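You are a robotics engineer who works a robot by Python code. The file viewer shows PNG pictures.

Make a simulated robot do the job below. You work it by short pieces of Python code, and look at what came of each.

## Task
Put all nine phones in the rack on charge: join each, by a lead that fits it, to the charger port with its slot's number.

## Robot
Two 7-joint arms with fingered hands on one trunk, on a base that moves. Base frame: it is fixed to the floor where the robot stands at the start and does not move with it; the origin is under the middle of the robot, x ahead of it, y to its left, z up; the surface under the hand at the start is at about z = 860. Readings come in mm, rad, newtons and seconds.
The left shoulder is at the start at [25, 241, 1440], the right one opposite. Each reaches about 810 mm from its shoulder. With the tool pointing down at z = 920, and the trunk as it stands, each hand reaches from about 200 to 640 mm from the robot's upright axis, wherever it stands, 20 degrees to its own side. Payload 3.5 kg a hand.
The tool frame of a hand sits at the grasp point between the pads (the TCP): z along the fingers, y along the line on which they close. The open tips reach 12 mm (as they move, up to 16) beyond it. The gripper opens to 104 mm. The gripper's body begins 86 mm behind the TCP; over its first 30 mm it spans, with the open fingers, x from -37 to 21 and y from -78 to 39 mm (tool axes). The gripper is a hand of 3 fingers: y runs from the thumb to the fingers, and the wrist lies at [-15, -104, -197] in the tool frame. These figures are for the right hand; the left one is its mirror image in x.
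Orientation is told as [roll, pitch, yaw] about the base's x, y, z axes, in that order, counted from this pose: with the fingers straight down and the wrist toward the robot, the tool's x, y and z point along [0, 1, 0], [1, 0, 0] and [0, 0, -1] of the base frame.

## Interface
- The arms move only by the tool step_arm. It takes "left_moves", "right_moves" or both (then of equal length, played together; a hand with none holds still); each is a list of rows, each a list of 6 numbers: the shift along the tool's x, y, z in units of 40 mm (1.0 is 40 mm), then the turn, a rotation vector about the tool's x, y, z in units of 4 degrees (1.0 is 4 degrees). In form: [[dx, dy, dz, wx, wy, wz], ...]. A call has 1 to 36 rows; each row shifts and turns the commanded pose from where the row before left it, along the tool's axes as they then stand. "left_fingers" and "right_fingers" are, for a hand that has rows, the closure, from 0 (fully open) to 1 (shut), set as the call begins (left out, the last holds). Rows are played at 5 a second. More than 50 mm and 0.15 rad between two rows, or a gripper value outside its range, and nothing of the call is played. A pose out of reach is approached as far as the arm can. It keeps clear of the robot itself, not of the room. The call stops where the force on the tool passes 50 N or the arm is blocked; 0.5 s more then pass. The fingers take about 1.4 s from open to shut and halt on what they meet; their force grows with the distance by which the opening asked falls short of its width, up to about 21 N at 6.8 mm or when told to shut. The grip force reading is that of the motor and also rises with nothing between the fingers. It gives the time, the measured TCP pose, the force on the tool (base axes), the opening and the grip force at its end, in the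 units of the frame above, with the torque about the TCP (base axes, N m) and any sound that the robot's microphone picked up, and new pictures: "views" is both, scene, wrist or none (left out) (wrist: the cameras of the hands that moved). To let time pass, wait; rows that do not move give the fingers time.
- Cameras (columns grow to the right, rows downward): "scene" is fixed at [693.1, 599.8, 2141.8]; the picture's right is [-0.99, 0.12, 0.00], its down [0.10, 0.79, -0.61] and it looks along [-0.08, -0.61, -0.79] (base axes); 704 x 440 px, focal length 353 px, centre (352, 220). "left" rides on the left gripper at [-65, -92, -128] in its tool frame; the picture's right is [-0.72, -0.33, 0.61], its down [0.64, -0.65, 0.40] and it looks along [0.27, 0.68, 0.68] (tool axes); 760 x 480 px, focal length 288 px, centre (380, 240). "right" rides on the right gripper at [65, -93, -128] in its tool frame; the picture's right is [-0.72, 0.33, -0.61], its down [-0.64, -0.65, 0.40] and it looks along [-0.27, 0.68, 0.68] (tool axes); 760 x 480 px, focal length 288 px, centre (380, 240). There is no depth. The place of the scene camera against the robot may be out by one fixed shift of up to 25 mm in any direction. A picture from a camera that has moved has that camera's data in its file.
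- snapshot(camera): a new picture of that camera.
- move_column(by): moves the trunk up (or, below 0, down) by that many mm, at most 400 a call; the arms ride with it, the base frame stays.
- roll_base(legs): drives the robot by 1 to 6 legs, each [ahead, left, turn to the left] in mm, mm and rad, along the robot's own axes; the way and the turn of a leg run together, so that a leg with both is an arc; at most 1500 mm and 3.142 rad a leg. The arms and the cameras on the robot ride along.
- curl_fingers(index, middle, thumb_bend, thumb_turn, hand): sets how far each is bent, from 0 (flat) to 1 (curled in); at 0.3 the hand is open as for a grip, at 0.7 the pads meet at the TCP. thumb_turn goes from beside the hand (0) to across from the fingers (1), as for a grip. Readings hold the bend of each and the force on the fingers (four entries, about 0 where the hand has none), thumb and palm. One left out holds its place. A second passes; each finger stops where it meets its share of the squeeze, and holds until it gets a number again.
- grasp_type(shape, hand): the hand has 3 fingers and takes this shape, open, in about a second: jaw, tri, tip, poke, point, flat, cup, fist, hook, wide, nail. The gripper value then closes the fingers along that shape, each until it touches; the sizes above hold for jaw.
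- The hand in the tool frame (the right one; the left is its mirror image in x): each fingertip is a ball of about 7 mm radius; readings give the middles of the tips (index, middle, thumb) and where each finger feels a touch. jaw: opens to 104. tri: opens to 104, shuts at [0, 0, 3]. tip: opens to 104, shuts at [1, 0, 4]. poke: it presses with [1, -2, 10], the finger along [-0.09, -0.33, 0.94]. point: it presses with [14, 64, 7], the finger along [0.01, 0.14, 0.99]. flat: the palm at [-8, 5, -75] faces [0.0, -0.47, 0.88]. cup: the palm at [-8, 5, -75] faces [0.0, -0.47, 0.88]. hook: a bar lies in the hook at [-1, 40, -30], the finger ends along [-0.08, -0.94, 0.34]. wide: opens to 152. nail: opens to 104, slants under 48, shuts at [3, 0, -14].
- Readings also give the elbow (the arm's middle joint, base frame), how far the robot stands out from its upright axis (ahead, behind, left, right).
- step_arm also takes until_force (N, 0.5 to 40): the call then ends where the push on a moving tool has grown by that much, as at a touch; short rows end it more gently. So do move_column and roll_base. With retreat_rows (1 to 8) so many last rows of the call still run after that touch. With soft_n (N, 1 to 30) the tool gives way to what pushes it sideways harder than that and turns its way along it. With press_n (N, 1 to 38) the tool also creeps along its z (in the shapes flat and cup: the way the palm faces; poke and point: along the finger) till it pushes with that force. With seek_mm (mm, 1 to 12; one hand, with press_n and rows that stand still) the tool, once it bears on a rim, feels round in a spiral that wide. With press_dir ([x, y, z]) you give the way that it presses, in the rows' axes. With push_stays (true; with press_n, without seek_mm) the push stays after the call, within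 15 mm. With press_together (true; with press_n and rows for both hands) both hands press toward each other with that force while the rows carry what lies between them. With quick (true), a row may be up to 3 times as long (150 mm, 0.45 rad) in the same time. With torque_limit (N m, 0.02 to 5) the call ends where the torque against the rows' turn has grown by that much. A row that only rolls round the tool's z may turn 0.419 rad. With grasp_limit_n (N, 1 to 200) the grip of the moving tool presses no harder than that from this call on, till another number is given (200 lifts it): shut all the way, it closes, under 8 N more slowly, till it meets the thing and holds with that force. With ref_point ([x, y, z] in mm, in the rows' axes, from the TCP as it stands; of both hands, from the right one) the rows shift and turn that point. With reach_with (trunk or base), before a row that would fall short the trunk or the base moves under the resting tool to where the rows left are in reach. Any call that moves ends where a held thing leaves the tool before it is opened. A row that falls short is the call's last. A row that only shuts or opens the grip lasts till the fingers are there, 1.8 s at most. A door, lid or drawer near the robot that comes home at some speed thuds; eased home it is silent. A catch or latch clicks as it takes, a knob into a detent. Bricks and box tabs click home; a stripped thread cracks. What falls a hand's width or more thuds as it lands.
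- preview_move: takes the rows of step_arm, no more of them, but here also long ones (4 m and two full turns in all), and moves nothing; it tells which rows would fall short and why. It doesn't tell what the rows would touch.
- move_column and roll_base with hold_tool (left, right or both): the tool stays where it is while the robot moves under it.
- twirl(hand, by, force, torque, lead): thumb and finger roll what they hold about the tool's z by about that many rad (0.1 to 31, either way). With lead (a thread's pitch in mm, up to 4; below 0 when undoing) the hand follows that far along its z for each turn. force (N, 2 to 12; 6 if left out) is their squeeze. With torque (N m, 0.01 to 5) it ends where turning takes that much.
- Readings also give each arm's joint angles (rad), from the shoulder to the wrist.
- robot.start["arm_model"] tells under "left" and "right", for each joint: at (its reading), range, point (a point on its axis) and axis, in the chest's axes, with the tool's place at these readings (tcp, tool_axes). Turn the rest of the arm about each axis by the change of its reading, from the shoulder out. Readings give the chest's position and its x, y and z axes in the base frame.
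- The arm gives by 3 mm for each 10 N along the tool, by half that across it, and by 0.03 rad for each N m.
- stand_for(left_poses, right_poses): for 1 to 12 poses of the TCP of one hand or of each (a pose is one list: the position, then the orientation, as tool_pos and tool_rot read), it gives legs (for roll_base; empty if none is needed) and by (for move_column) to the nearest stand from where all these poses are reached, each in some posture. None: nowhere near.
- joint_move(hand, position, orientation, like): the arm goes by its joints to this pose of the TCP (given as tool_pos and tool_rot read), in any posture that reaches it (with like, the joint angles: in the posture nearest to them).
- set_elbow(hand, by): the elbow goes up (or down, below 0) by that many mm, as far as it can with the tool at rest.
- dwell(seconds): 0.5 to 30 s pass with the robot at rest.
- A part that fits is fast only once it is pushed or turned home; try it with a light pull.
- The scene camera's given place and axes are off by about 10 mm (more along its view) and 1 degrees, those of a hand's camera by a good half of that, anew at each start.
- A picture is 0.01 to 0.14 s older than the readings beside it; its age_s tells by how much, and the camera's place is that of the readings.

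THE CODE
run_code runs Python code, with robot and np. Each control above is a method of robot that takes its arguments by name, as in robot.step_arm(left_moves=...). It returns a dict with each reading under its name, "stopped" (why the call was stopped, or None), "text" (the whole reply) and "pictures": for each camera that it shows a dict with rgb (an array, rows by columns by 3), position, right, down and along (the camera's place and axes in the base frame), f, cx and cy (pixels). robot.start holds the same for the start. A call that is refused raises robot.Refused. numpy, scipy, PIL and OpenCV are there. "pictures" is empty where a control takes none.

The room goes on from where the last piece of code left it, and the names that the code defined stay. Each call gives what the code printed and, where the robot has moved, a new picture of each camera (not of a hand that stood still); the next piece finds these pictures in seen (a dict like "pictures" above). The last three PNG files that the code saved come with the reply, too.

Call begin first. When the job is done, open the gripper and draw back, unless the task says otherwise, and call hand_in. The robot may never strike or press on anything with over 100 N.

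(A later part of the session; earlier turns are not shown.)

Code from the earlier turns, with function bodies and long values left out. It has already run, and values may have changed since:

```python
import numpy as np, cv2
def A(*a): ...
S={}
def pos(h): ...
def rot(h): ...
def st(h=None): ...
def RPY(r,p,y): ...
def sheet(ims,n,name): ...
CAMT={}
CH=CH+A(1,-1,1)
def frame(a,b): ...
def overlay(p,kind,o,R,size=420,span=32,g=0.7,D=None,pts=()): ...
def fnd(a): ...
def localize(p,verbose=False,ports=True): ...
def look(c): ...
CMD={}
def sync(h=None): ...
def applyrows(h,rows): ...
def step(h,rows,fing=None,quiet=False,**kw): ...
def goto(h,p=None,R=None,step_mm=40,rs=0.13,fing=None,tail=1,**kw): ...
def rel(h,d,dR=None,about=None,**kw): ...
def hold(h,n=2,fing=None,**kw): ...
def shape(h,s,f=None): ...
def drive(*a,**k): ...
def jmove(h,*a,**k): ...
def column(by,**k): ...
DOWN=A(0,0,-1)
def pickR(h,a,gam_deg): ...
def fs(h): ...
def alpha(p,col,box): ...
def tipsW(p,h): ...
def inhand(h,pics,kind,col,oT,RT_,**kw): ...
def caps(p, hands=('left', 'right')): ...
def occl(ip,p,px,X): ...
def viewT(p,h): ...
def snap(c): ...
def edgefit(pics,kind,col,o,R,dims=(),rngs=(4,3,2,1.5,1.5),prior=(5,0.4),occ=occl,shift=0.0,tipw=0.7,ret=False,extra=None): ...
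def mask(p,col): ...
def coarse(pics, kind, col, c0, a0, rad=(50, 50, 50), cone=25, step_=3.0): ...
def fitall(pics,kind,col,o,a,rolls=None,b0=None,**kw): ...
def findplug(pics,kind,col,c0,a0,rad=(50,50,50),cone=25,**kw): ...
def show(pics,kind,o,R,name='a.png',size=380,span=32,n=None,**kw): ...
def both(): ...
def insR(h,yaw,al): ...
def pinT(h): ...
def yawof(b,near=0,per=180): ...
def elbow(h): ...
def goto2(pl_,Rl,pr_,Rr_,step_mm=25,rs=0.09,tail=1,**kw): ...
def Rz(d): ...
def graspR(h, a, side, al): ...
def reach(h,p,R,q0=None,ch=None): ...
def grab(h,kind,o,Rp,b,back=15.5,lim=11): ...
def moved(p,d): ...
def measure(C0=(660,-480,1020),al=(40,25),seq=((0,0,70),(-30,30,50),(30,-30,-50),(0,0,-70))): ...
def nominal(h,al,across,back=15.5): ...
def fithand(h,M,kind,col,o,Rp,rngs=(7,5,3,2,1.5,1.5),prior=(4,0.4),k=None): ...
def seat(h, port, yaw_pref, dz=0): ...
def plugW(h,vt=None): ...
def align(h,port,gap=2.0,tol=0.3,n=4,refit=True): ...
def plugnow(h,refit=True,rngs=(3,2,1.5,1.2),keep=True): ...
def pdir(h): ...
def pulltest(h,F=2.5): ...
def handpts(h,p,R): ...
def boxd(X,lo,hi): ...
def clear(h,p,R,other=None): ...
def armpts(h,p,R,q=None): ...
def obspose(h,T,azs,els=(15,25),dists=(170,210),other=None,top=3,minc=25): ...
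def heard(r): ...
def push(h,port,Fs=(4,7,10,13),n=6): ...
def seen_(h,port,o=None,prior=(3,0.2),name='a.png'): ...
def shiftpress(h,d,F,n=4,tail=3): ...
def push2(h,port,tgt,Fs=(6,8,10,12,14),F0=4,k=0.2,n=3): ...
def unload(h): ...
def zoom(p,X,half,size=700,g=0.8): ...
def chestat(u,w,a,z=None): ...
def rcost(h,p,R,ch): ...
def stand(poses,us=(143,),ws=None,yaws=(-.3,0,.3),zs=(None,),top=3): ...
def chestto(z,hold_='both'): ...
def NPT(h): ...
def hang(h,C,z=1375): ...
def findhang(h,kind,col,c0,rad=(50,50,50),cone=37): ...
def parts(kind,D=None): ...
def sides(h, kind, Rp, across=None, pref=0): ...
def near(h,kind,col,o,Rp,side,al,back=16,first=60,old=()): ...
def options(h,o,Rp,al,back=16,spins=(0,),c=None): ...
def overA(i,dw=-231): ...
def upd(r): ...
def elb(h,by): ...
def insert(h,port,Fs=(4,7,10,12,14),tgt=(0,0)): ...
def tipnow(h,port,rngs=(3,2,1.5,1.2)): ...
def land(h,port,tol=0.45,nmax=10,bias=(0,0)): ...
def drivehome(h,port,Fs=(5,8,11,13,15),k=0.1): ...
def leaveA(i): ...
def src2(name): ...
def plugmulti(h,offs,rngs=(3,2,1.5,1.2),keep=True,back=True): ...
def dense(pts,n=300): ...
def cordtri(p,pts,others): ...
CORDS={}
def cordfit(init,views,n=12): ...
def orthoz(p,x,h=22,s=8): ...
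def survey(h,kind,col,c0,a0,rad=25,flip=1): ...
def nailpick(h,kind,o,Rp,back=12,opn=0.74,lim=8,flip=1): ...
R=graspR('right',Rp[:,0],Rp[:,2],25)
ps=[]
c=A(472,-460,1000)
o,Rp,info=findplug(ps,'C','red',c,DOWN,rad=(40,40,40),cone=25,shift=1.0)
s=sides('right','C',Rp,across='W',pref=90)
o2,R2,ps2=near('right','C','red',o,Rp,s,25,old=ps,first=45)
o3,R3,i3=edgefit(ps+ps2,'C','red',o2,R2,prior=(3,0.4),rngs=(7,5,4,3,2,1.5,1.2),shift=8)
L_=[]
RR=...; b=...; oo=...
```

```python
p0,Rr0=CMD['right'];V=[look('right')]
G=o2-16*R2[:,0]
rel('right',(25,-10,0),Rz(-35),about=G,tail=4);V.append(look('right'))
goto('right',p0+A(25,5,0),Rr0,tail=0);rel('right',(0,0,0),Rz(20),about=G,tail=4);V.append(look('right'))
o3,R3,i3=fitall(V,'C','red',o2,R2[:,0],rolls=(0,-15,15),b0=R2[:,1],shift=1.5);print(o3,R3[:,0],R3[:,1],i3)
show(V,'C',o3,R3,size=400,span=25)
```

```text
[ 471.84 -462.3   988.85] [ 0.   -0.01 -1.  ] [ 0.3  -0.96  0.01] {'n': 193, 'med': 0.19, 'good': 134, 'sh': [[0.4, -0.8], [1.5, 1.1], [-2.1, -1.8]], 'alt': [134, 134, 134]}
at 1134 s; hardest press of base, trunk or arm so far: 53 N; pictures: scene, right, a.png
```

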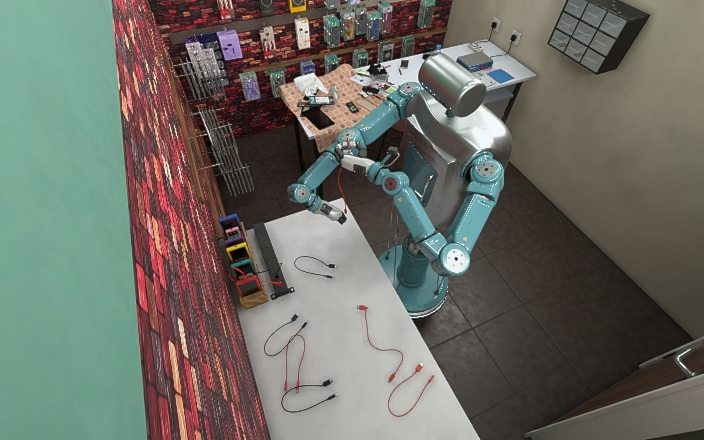

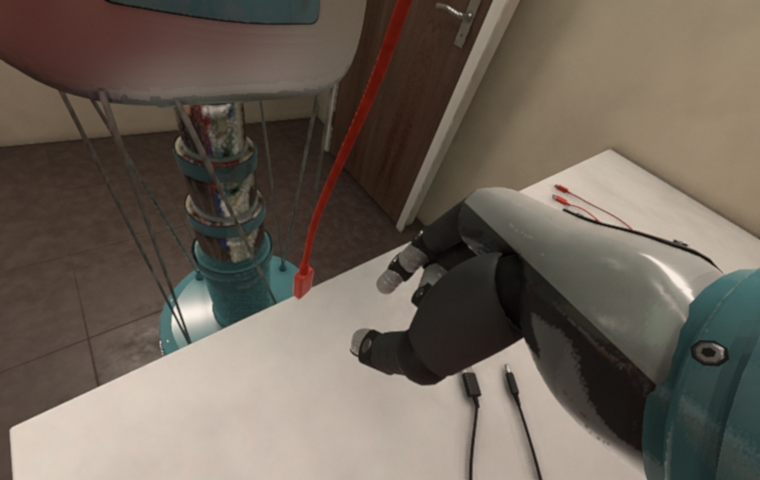

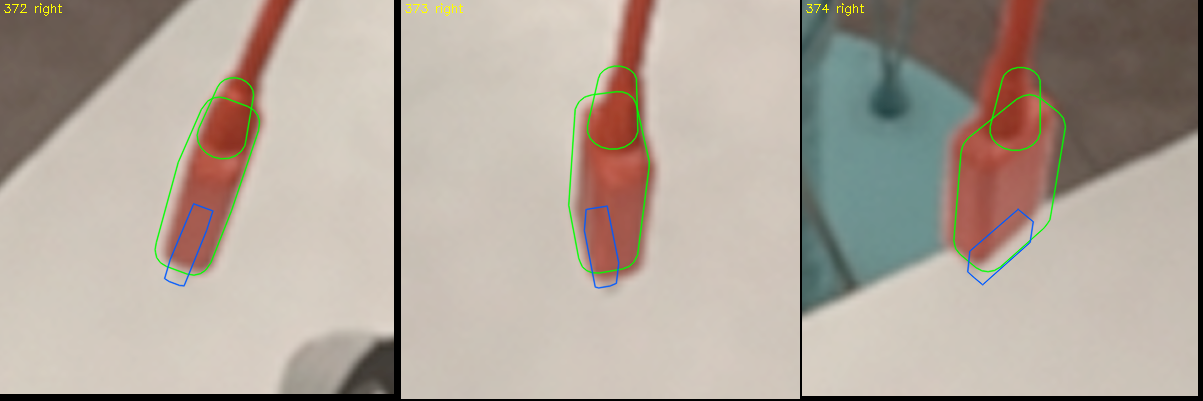

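```python
R3=frame(R3[:,0],A(.32,-.95,0));s=sides('right','C',R3,across='W',pref=90)
Rg=graspR('right',R3[:,0],s,25);G=o3-16*R3[:,0]
goto('right',G-Rg@pinT('right')-s*22,Rg,step_mm=12,tail=6);b=look('right')
o4,R4,i4=edgefit([b],'C','red',o3,R3,prior=(0.7,0.03),rngs=(4,3,2,1.5));print(o4-o3,i4)
pg=grab('right','C',o4,R3,b,back=16,lim=8)
sheet([zoom(p,G,45,400) for p in [b]+pg],3,'a.png')
```

```text
grasp yaw 109
[-0.14  0.8  -0.01] {'n': 61, 'med': 0.2, 'good': 51}
go in [-22.06  -6.39   0.32]
right w 0.2 gf 5.1 ff [5.4, 0.0, 0.0, 0.0, 5.4, 0.1] tips [[0.9, 3.9, 4.0], [-9.1, -4.8, -53.0], [-0.3, -11.8, 2.5]] touch ['right_touch: [[1.3, 2.7, 4.6], -, [0.0, -8.8, 2.4]]'] F [-0.4 -0.6 -0.1]
right w 0.4 gf 7.5 ff [8.0, 0.0, 0.1, 0.1, 8.2, 0.0] tips [[2.0, 4.5, 3.2], [-9.7, -1.3, -58.5], [-0.3, -11.8, 2.5]] touch ['right_touch: [[1.8, 3.2, 3.8], -, [-0.1, -9.0, 2.9]]'] F [-0.5 -0.4  0.3]
at 1141 s; hardest press of base, trunk or arm so far: 53 N; pictures: scene, right, a.png
```

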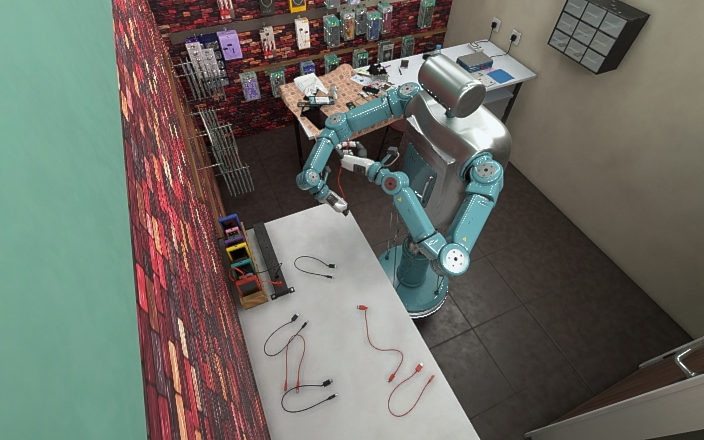

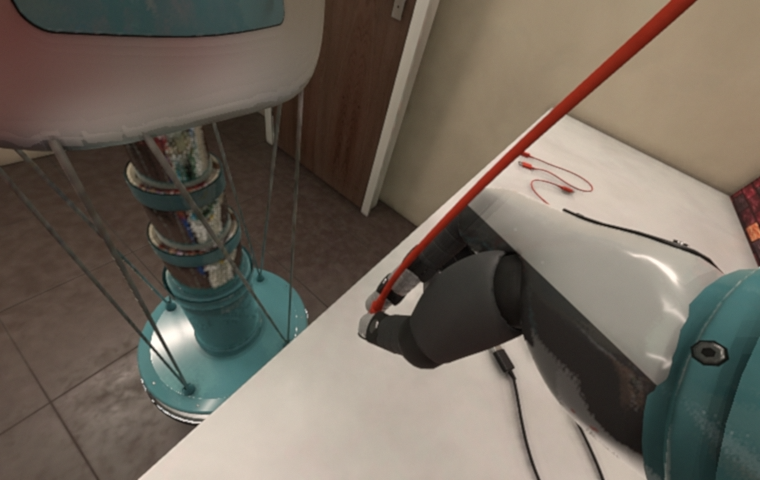

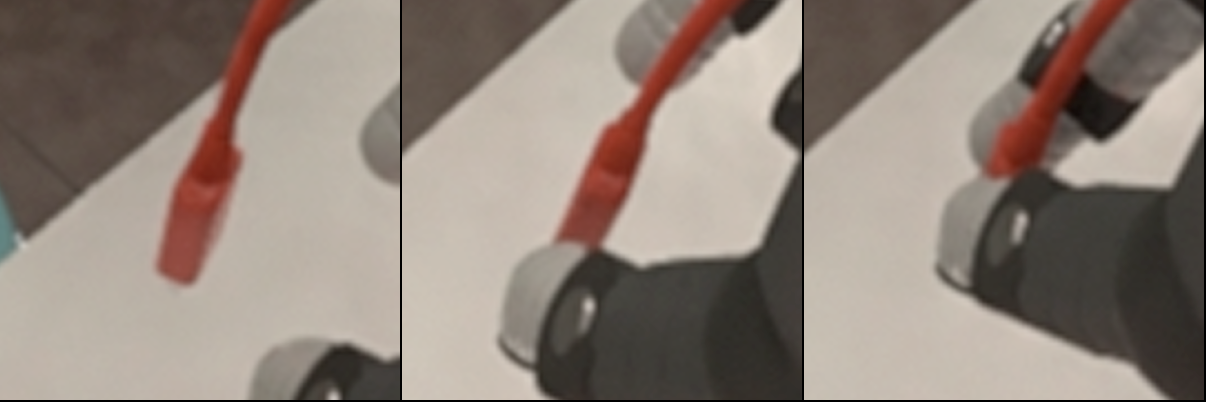

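```python
goto2((520,-400,1320),RPY(-90,0,-5),(530,-490,1040),RPY(25,0,50),step_mm=15,rs=0.07,tail=0)
goto2((570,-360,1230),RPY(-70,0,0),(590,-510,1060),RPY(25,0,0),step_mm=15,rs=0.07,tail=0)
goto2((620,-370,1070),RPY(-30,0,-10),(610,-500,1060),RPY(25,0,0),step_mm=15,rs=0.07,tail=4)
a,b=both();fs('right');G=pos('right')+rot('right')@pinT('right')
sheet([zoom(a,G,45,600),zoom(b,G,45,600)],2,'a.png')
```

```text
right w 0.4 gf 8.8 ff [8.2, 0.0, 0.0, 0.0, 8.2, 0.0] tips [[2.0, 4.5, 3.2], [-9.7, -1.3, -58.5], [1.5, -10.5, 3.1]] touch ['right_touch: [[2.6, 2.1, 4.2], -, [1.3, -8.3, 2.4]]'] F [ 0.2  0.7 -0.2]
at 1150 s; hardest press of base, trunk or arm so far: 53 N; pictures: scene, right, left, a.png
```

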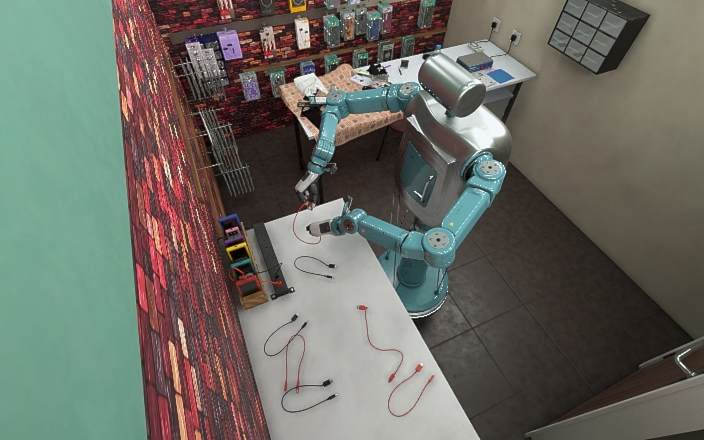

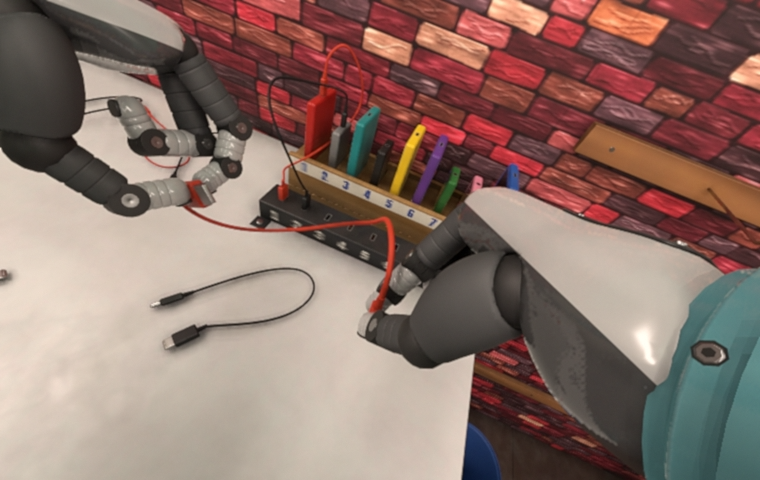

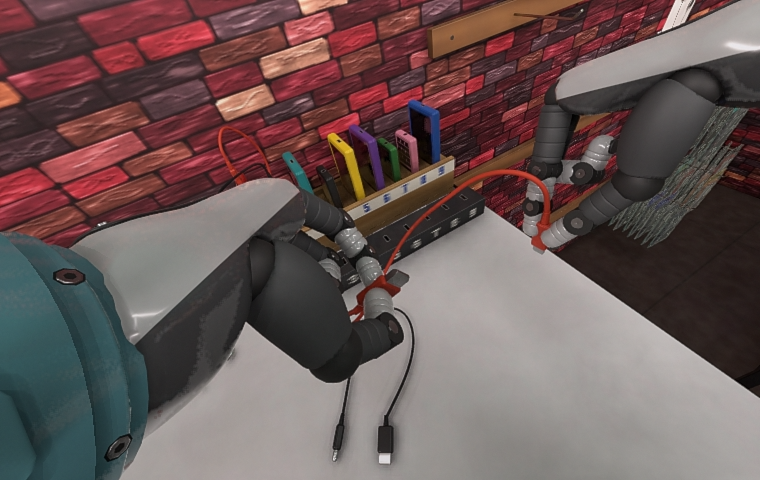

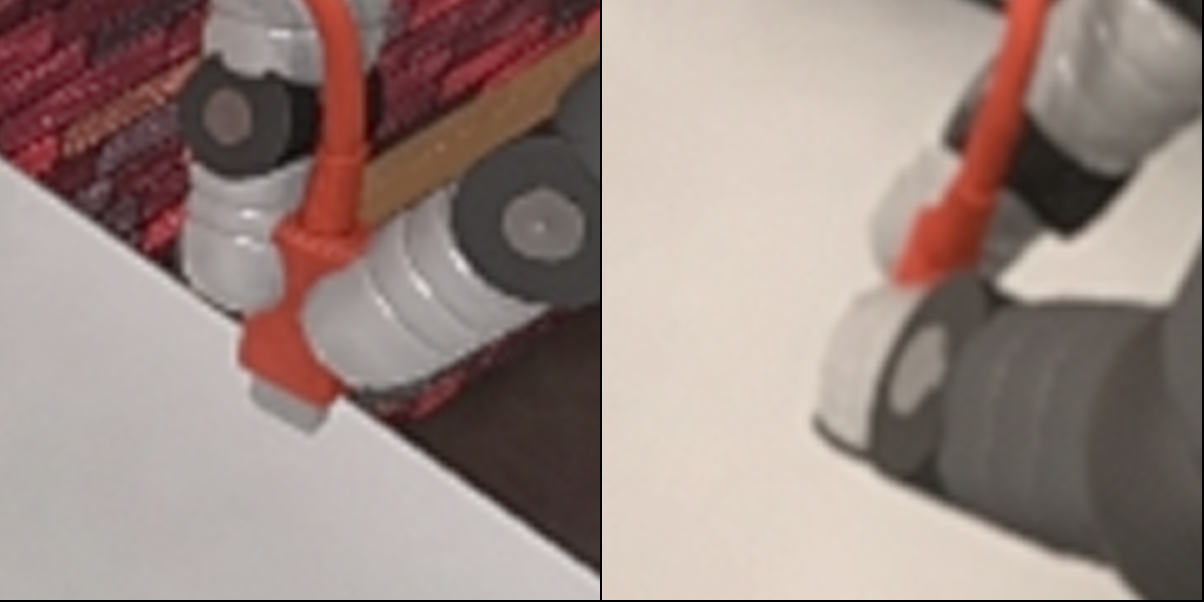

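```python
goto2((600,-380,1120),RPY(-70,0,0),(600,-520,1160),RPY(15,-5,0),step_mm=15,rs=0.07,tail=0)
goto2((600,-380,1170),RPY(-90,0,0),(600,-520,1260),RPY(0,-10,0),step_mm=15,rs=0.07,tail=3);s1=snap('right');s0=snap('scene')
hold('left',4,0.55);sync('left');goto('left',(600,-300,1170),step_mm=15);s2=snap('scene');shape('left','tip',0.72);goto('left',(610,-330,1020),RPY(-25,0,0),step_mm=25)
upd(robot.dwell(seconds=28));fs('right')
o,Rp,ps=findhang('left','A','red',(585,-455,1010),cone=50,rad=(60,60,70))
options('left',o,Rp,35);show(ps,'A',o,Rp,size=420,span=45)
```

```text
right w 0.2 gf 7.9 ff [8.9, 0.0, 0.0, 0.0, 9.0, 0.1] tips [[2.9, 2.4, 3.3], [-9.7, -1.3, -58.5], [0.1, -13.0, 2.9]] touch ['right_touch: [[1.4, 1.4, 4.6], -, [0.0, -9.6, 3.5]]'] F [ 0.8 -0.2  0. ]
hanging [ 569.81 -472.97  946.28] a [-0.33  0.22 -0.92] b [ 0.82 -0.41 -0.39] c [-0.46 -0.89 -0.05] {'n': 222, 'med': 0.18, 'good': 199, 'sh': [[-0.2, -0.4], [1.0, 0.2]], 'alt': [199, 199, 199, 89], 'coarse': 0.94}
spin 0 k 2 s 1 across W rpy [-32.  23. -26.] cord dir [ 0.49 -0.39 -0.78] e 0.0 mg 0.42 el [ 385. -182. 1203.] wr [ 597. -357. 1149.]
spin 0 k 1 s 1 across T rpy [-12.  -3.  62.] cord dir [ 0.2   0.05 -0.98] e 5.3 mg 0.03 el [ 353. -298. 1205.] wr [ 470. -545. 1147.]
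at 1197 s; hardest press of base, trunk or arm so far: 53 N; pictures: scene, right, left, a.png
```

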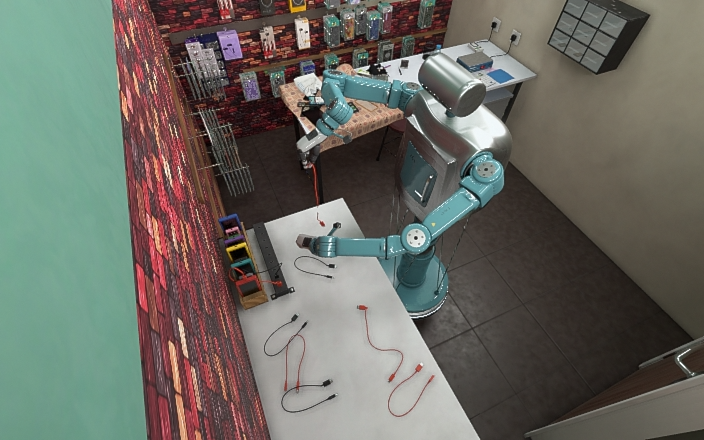

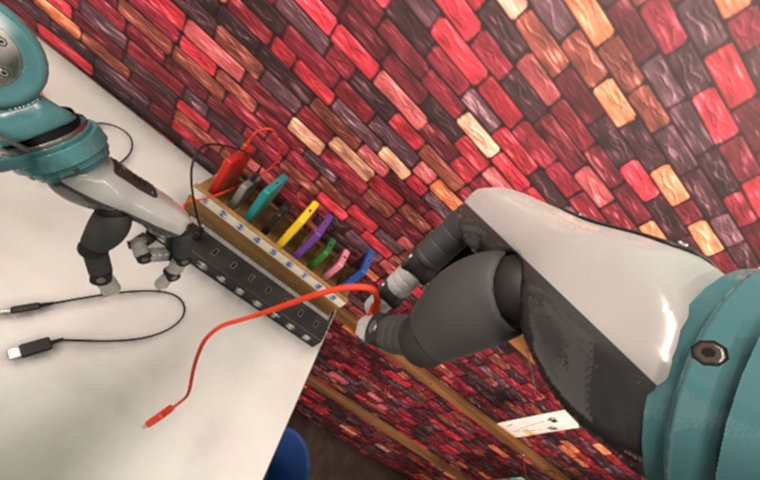

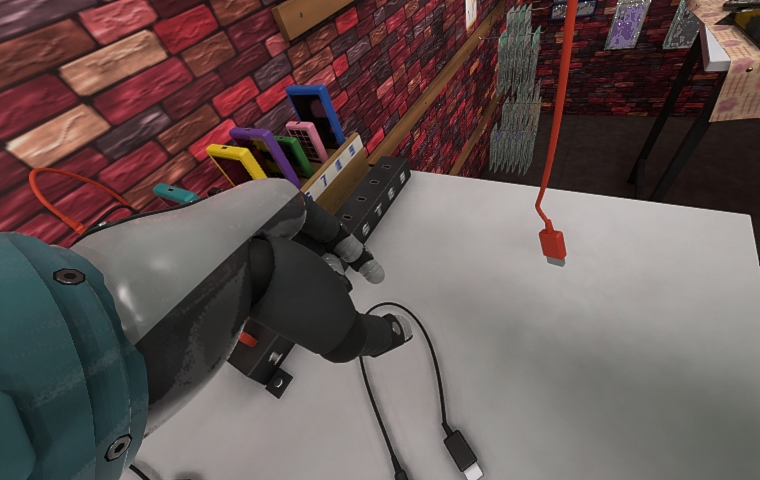

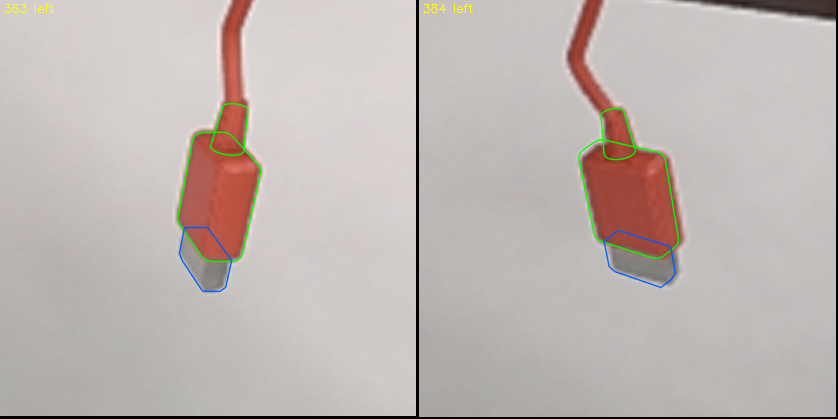

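```python
Rr=RPY(0,-10,60);print(reach('right',(580,-470,1290),Rr))
goto('left',(620,-280,1020),RPY(-25,0,-10))
goto('right',(580,-470,1290),Rr,step_mm=5,rs=0.04);upd(robot.dwell(seconds=25));fs('right')
o,Rp,ps=findhang('left','A','red',(540,-450,985),cone=50,rad=(70,70,40))
options('left',o,Rp,35);show(ps,'A',o,Rp,size=420,span=45)
```

```text
{'e': 0.0, 'mg': 0.79, 'j': 5, 'q': array([ 1.62,  0.63, -1.1 ,  1.66,  1.61, -1.22,  0.01]), 'el': array([ 377., -798., 1340.]), 'wr': array([ 524., -596., 1466.])}
right w 0.2 gf 8.1 ff [8.8, 0.0, 0.0, 0.1, 8.9, 0.0] tips [[2.9, 2.4, 3.3], [-9.7, -1.3, -58.5], [0.1, -13.0, 2.9]] touch ['right_touch: [[2.1, 0.7, 3.9], -, [-0.5, -9.7, 3.1]]'] F [-0.2  0.6 -0.1]
hanging [ 534.6  -476.34  973.34] a [-0.3  -0.2  -0.93] b [-0.68 -0.64  0.36] c [-0.67  0.74  0.05] {'n': 262, 'med': 0.21, 'good': 245, 'sh': [[0.4, -0.1], [1.6, -0.3]], 'alt': [245, 244, 244, 68], 'coarse': 0.97}
spin 0 k 2 s -1 across W rpy [-32.  21.  43.] cord dir [ 0.49 -0.36 -0.79] e 0.0 mg 0.42 el [ 314. -171. 1106.] wr [ 430. -416. 1175.]
spin 0 k 1 s 1 across T rpy [-56.   3. -48.] cord dir [ 0.83 -0.05 -0.56] e 0.0 mg 0.52 el [ 365. -153. 1166.] wr [ 601. -284. 1091.]
at 1234 s; hardest press of base, trunk or arm so far: 53 N; pictures: scene, right, left, a.png
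```

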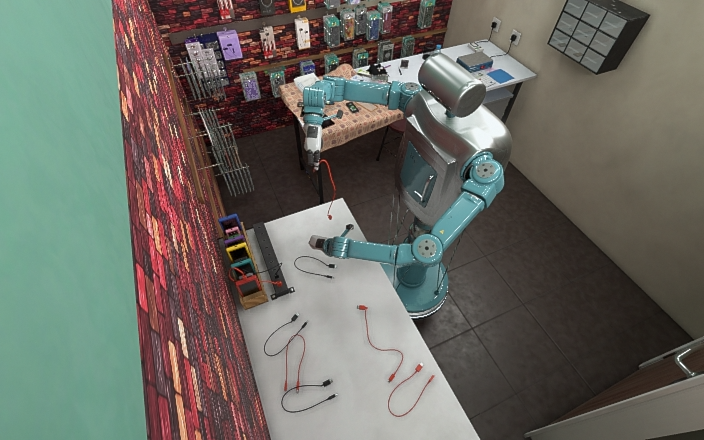

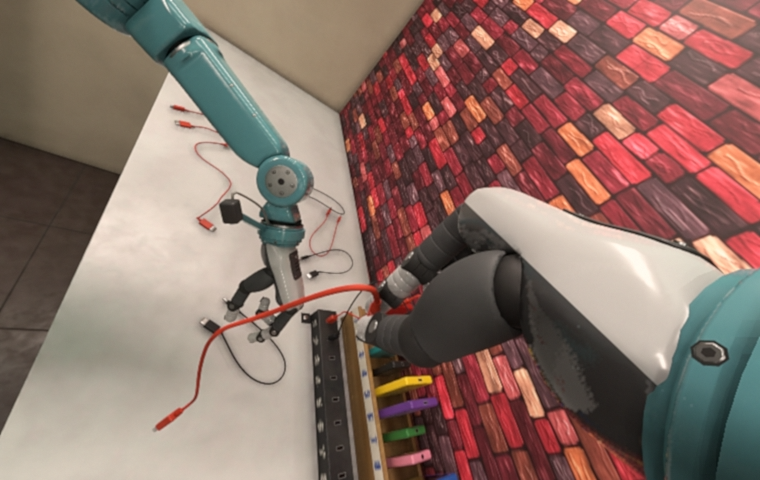

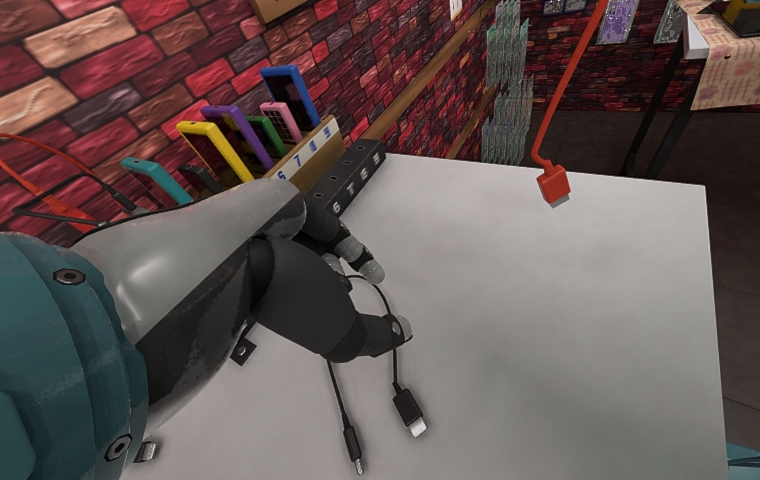

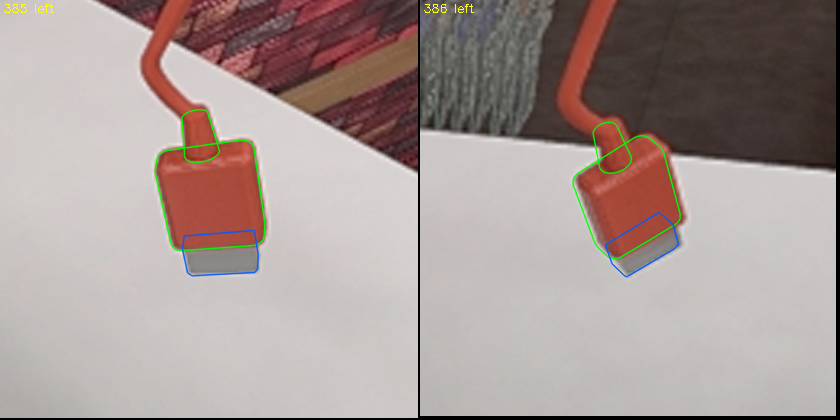

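```python
s=Rp[:,1]
o2,R2,ps2=near('left','A','red',o,Rp,s,37,old=ps)
pg=grab('left','A',o2,R2,ps2[1],back=16,lim=11)
sheet([overlay(ps2[1],'A',o2,R2,size=400,span=35)]+[zoom(p,o2-12*R2[:,0],50,400) for p in pg],3,'a.png')
```

```text
goto off left [ 3.2   4.73 -1.41] [ 0.03 -0.04  0.01]
near: moved [-1.35  0.01  0.19] [-1. -0. -1.] {'n': 453, 'med': 0.22, 'good': 422, 'sh': [[0.2, -0.4], [1.0, -0.4], [0.8, -0.1], [1.4, 0.6]]} {'n': 101, 'med': 0.22, 'good': 99}
go in [-14.25 -13.27   9.29]
left w 2.7 gf 4.8 ff [5.4, 0.0, 0.0, 0.0, 5.4, 0.1] tips [[-1.4, 9.3, 4.3], [9.3, -3.0, -53.9], [-0.2, -8.6, 3.1]] touch ['left_touch: [[-0.5, 3.9, 4.6], -, [0.2, -3.2, 4.0]]'] F [ 0.2  0.2 -0.3]
left w 2.7 gf 11.1 ff [10.7, 0.0, 0.0, 0.1, 10.8, 0.0] tips [[-1.8, 8.0, 3.5], [9.5, -2.3, -58.2], [-0.2, -8.6, 3.1]] touch ['left_touch: [[-1.9, 3.8, 3.8], -, [-0.5, -4.4, 2.9]]'] F [-0.9  0.4  0.3]
at 1242 s; hardest press of base, trunk or arm so far: 53 N; pictures: scene, left, a.png
```

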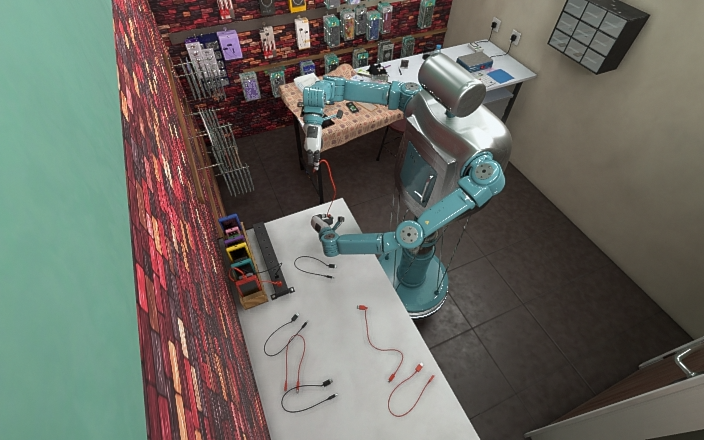

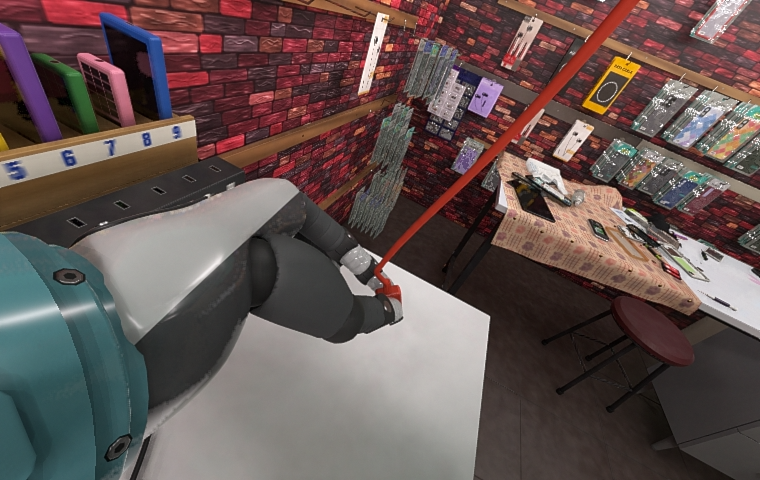

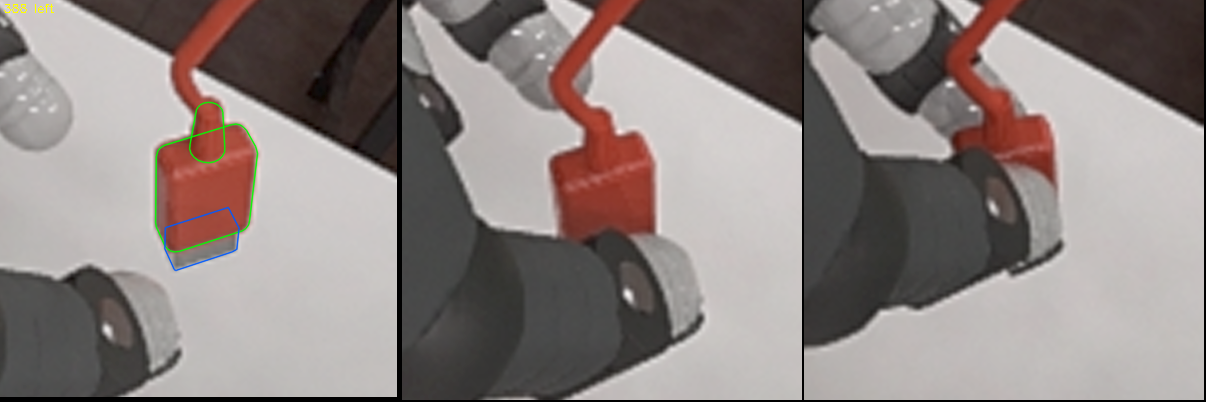

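```python
goto2((570,-440,1000),insR('left',-25,45),(650,-580,1180),RPY(15,-5,20),step_mm=15,rs=0.07,tail=0)
goto2((640,-420,1010),insR('left',0,40),(660,-570,1070),insR('right',0,25),step_mm=15,rs=0.07)
chestto(1220);drive(130,-500,0,hold_tool='both');st();print(elbow('left'),elbow('right'))
M=measure(C0=(670,-500,1020),seq=((0,0,-70),(25,25,-50),(-30,-30,40),(0,0,70)))
I=fithand('left',M,'A','red',*nominal('left',37,'T',16))+fithand('right',M,'C','red',*nominal('right',25,'W',16))
sheet(I,4,'a.png');fs('left');fs('right')
```

```text
left p [ 637.51 -418.56 1008.3 ] rpy [-39.9   0.2  -0.2] F [0.6 1.2 0.4] w 2.2 gf 10.9 q [ 1.19  0.87 -1.21  2.04  0.87 -0.86  1.47]
right p [ 658.93 -567.97 1070.9 ] rpy [24.8  0.3  0.1] F [-0.1  0.  -0.3] w 0.2 gf 8.3 q [ 1.45  0.69 -1.21  1.95  0.99 -1.25  1.38]
base [ 127.15 -494.87    0.  ] chest [ 170.06 -496.76 1222.4 ] t 1252.8 stopped None
[ 385.53  -44.05 1128.  ] [ 436.94 -907.11 1174.6 ]
left o [ 7.04  0.87 17.19] al 35.6 tilt_y -0.8 b [-0.81 -0.1   0.58] pinch in plug [-15.08  -1.3    2.73] {'n': 388, 'med': 0.18, 'good': 325, 'sh': [[0.1, -0.1], [-0.1, -0.2], [0.2, 0.3], [-0.4, 0.1]]}
right o [-6.88 -3.04 17.33] al 24.1 tilt_y 0.4 b [0.12 0.99 0.05] pinch in plug [-15.17   1.81  -1.06] {'n': 231, 'med': 0.14, 'good': 198, 'sh': [[0.0, -0.3], [-0.2, 0.5], [0.2, -0.4], [0.5, 0.1]]}
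left w 3.0 gf 10.6 ff [11.1, 0.1, 0.0, 0.1, 11.1, 0.0] tips [[-1.7, 9.1, 4.0], [8.3, -1.4, -58.4], [-1.3, -9.4, 2.5]] touch ['left_touch: [[-1.8, 4.2, 3.4], -, [-1.4, -3.9, 2.9]]'] F [-0.2  0.2 -0.2]
right w 0.2 gf 8.2 ff [9.3, 0.0, 0.0, 0.0, 9.3, 0.1] tips [[2.9, 2.4, 3.3], [-9.7, -1.3, -58.5], [-1.9, -12.4, 2.7]] touch ['right_touch: [[1.5, 2.5, 4.0], -, [-1.2, -10.0, 2.7]]'] F [ 0.4  0.9 -0.9]
at 1262 s; hardest press of base, trunk or arm so far: 53 N; pictures: scene, right, left, a.png
```

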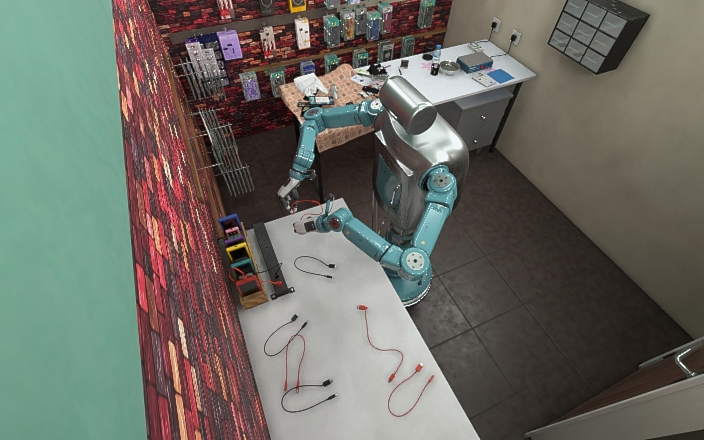

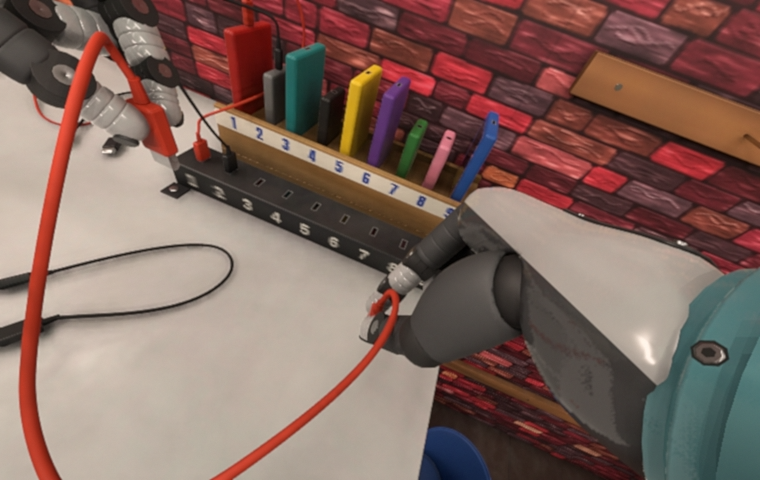

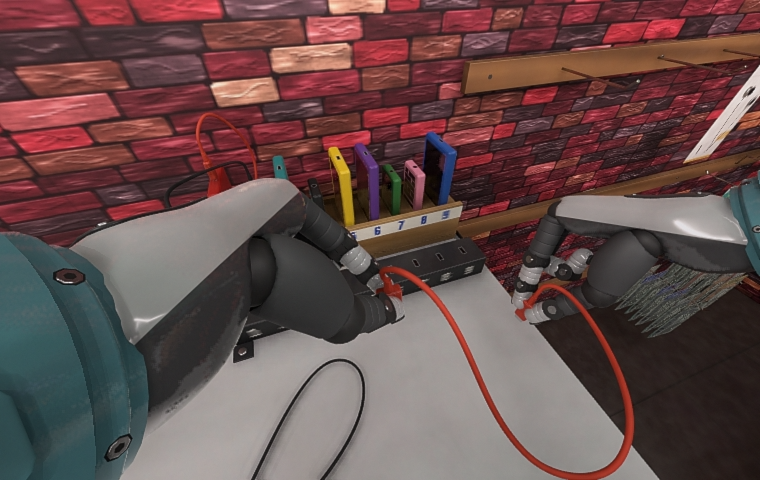

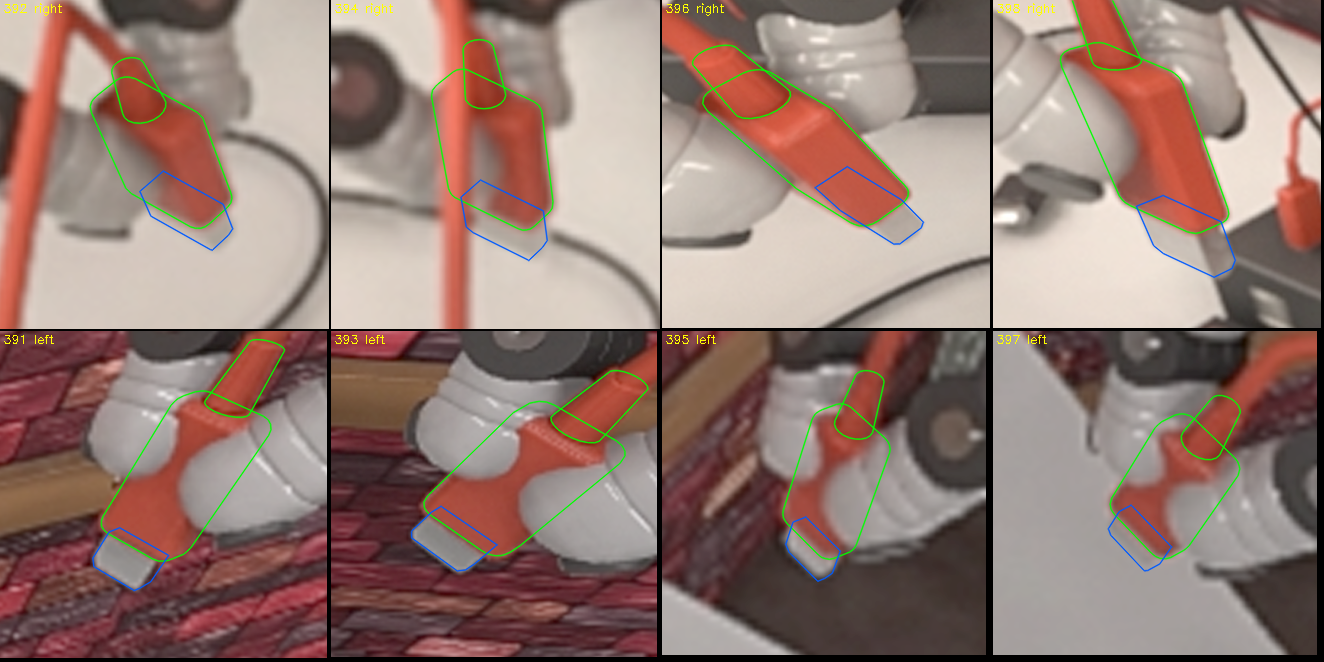

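```python
code='''
def cordgap(h,p,R):
    X,r=handpts(h,p,R);return {k:round(float((np.linalg.norm(X[:,None]-dense(c,80)[None],axis=2)-r[:,None]-2).min())) for k,c in CORDS.items()}
def prepA(i,dw=-236):
    w=CH[i][1];chestto(1210);drive(141,w-215,-0.05,hold_tool='both')
    p,R=seat('left',CH[i],90,45);po,Ro=A(745,w+dw,950),RPY(10,-50,10);ps_=seat('left',CH[i],90,0)[0]
    print('left',reach('left',ps_,R),'\\nright',reach('right',po,Ro),'\\nclear',round(clear('right',po,Ro,armpts('left',ps_,R))),cordgap('left',ps_,R),cordgap('left',p,R),elbow('left').round(),elbow('right').round())
def overA(i,dw=-236):
    w=CH[i][1];p,R=seat('left',CH[i],90,45);po,Ro=A(745,w+dw,950),RPY(10,-50,10)
    goto2((710,w-45,1020),insR('left',30,38),(680,w+dw-10,1010),RPY(20,-20,5),step_mm=15,rs=0.07)
    goto2((755,w-25,1000),insR('left',60,38),(715,w+dw-10,975),RPY(15,-38,8),step_mm=15,rs=0.07)
    if elbow('left')[2]<1080:elb('left',float(1090-elbow('left')[2]))
    goto2(p+A(-25,0,15),R,po,Ro,step_mm=15,rs=0.07);goto('left',p,R,step_mm=10,tail=2)
    if elbow('left')[2]<1060:elb('left',float(1080-elbow('left')[2]))
    rel('left',(0,0,-20),step_mm=8,tail=2)
    o,Rp,ps,info=plugnow('left',rngs=(5,3,2,1.5,1.2));print(o-CH[i],info,elbow('left').round(),elbow('right').round())
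    show(ps,'A',o,Rp,size=480,span=40,pts=[CH[i]]);fs('left');fs('right');return o,Rp
'''
open('lib35.py','w').write(code);exec(code)
prepA(2);st()
```

```text
left {'e': 0.0, 'mg': 0.27, 'j': 5, 'q': array([ 1.18,  0.27, -1.2 ,  1.1 ,  0.18, -1.73,  2.61]), 'el': array([ 483., -322., 1088.]), 'wr': array([ 696., -502., 1065.])} 
right {'e': 0.0, 'mg': 0.81, 'j': 1, 'q': array([ 1.07,  0.41, -1.53,  1.62, -0.66, -0.9 ,  1.87]), 'el': array([ 424., -949., 1056.]), 'wr': array([ 543., -703.,  993.])} 
clear 35 {2: 1} {2: 5} [ 363. -100. 1177.] [ 466. -927. 1124.]
left p [ 670.14 -430.24 1054.3 ] rpy [-39.8   0.2  -0.2] F [ 0.1  0.1 -0.2] w 3.0 gf 10.5 q [ 1.3   1.17 -1.18  2.02  1.28 -0.76  1.16]
right p [ 670.32 -567.88  983.4 ] rpy [25.2  0.   0.2] F [-0.3  0.5 -0.5] w 0.2 gf 7.6 q [ 1.33  0.33 -1.36  1.75  0.7  -1.19  1.53]
base [ 144.17 -598.28   -0.04] chest [ 183.88 -602.55 1224.  ] t 1265.2 stopped None
at 1265 s; hardest press of base, trunk or arm so far: 53 N; pictures: scene
```

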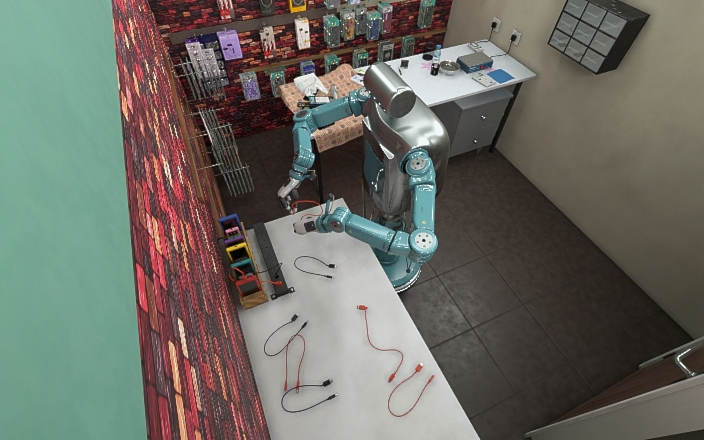

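```python
o,Rp=overA(2);st()
```

```text
[ 1.23 -0.46 25.41] {'n': 61, 'med': 0.2, 'good': 55, 'dpin': [-0.6, -0.4, -0.1], 'da': [-2.0, 0.9, -1.9], 'nloc': (45, 354)} [ 488. -316. 1101.] [ 416. -951. 1039.]
left w 1.9 gf 10.9 ff [10.8, 0.1, 0.0, 0.1, 10.9, 0.0] tips [[-1.9, 7.7, 4.4], [8.3, -1.4, -58.4], [-1.3, -8.7, 2.7]] touch ['left_touch: [[-2.5, 3.8, 4.1], -, [-0.4, -4.2, 2.2]]'] F [-0.5  0.  -0.3]
right w 0.2 gf 7.5 ff [9.4, 0.1, 0.1, 0.1, 9.3, 0.0] tips [[2.9, 2.4, 3.3], [-9.7, -1.3, -58.5], [-1.9, -12.4, 2.7]] touch ['right_touch: [[1.1, 1.8, 3.5], -, [-1.5, -9.8, 2.8]]'] F [0.7 0.4 0. ]
left p [ 813.85 -382.85  938.9 ] rpy [-35.6  -1.   95.8] F [-0.5  0.  -0.3] w 1.9 gf 10.9 q [ 1.24  0.29 -1.21  1.15  0.23 -1.79  2.6 ]
right p [ 744.34 -619.24  952.4 ] rpy [ 10.  -50.   10.1] F [0.7 0.4 0. ] w 0.2 gf 7.5 q [ 1.    0.41 -1.44  1.64 -0.67 -0.85  1.79]
base [ 144.17 -598.28   -0.04] chest [ 183.76 -602.62 1224.2 ] t 1274.1 stopped None
at 1274 s; hardest press of base, trunk or arm so far: 53 N; pictures: scene, right, left, a.png
```

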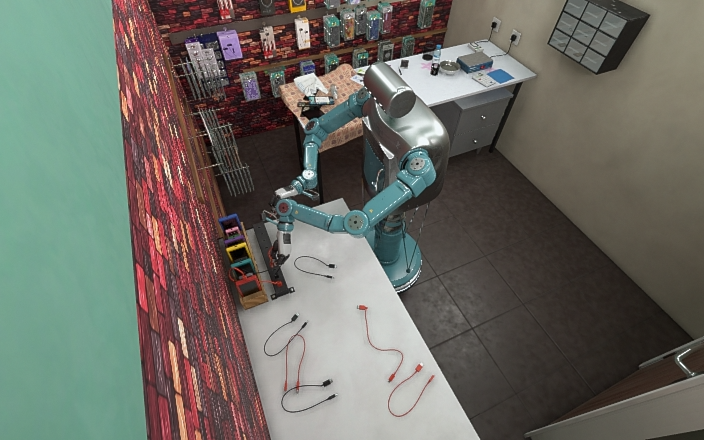

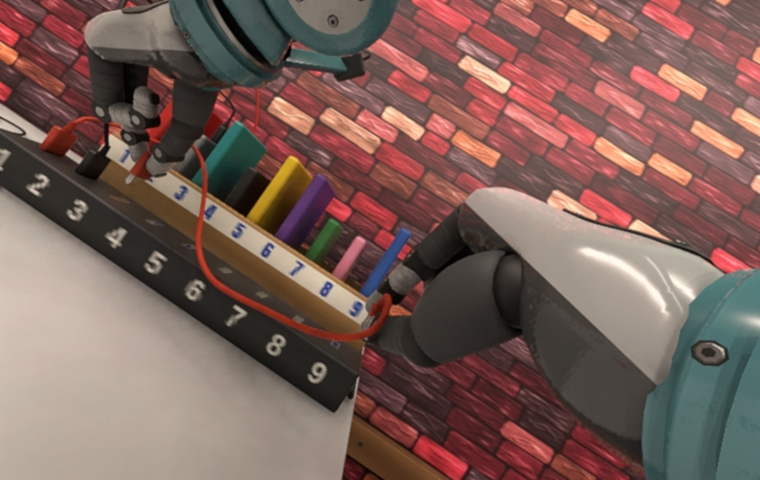

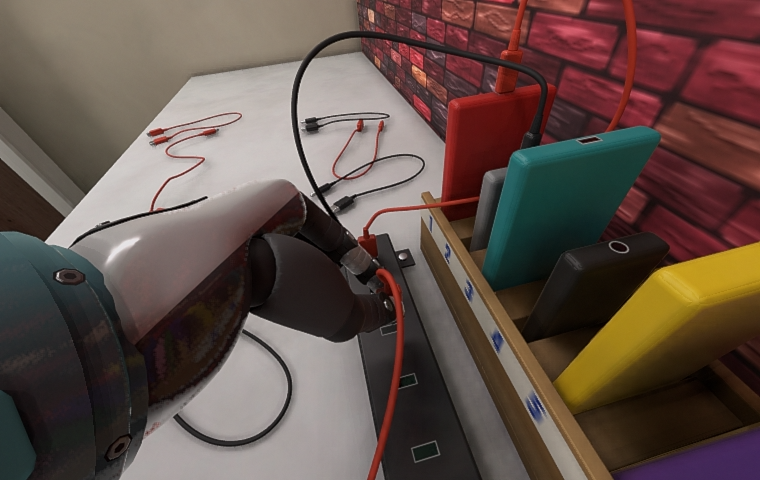

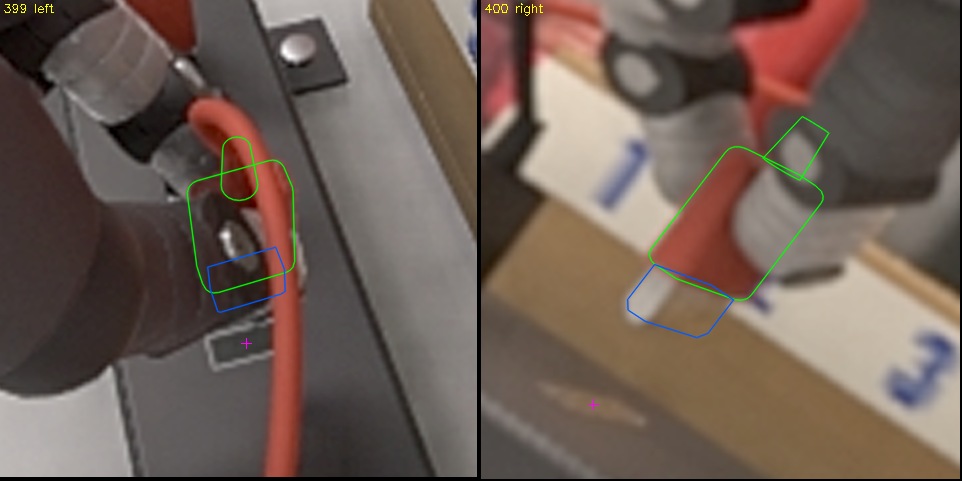

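```python
t,Rc=CAMT['right'];print('cam',pos('right')+rot('right')@t)
tip=o+8.5*Rp[:,0];rel('left',CH[2]+A(0,0,5)-tip,step_mm=4,tail=3,until_force=3)
for d in((55,0,0),(-40,40,0)):print(d,round(clear('right',pos('right')+A(*d),rot('right'),armpts('left',pos('left'),rot('left'),np.array(S['left_joint angles'])))))
o,Rp,ps,info=plugmulti('left',[(0,0,0),(55,0,0),(-40,30,0)]);print(o+8.5*Rp[:,0]-CH[2],Rp[:,0],Rp[:,1],info);fs('left')
show(ps,'A',o,Rp,size=450,span=26,pts=[CH[2]])
```

```text
cam [ 566.4  -602.82  976.4 ]
(55, 0, 0) -7
(-40, 40, 0) 42
[-0.9  -0.74  5.41] [-0.05 -0.03 -1.  ] [ 1.    0.05 -0.05] {'n': 186, 'med': 0.18, 'good': 163, 'dpin': [0.1, -0.0, -0.1], 'da': [1.3, 2.2, -1.1], 'nloc': [366, 408, 261]}
left w 3.3 gf 10.7 ff [11.2, 0.0, 0.0, 0.1, 11.2, 0.0] tips [[-2.0, 9.2, 4.5], [8.3, -1.4, -58.4], [-1.5, -9.2, 3.3]] touch ['left_touch: [[-2.3, 4.3, 3.7], -, [-2.0, -4.8, 2.5]]'] F [-0.2 -0.4  0.2]
at 1281 s; hardest press of base, trunk or arm so far: 53 N; pictures: scene, left, a.png
```

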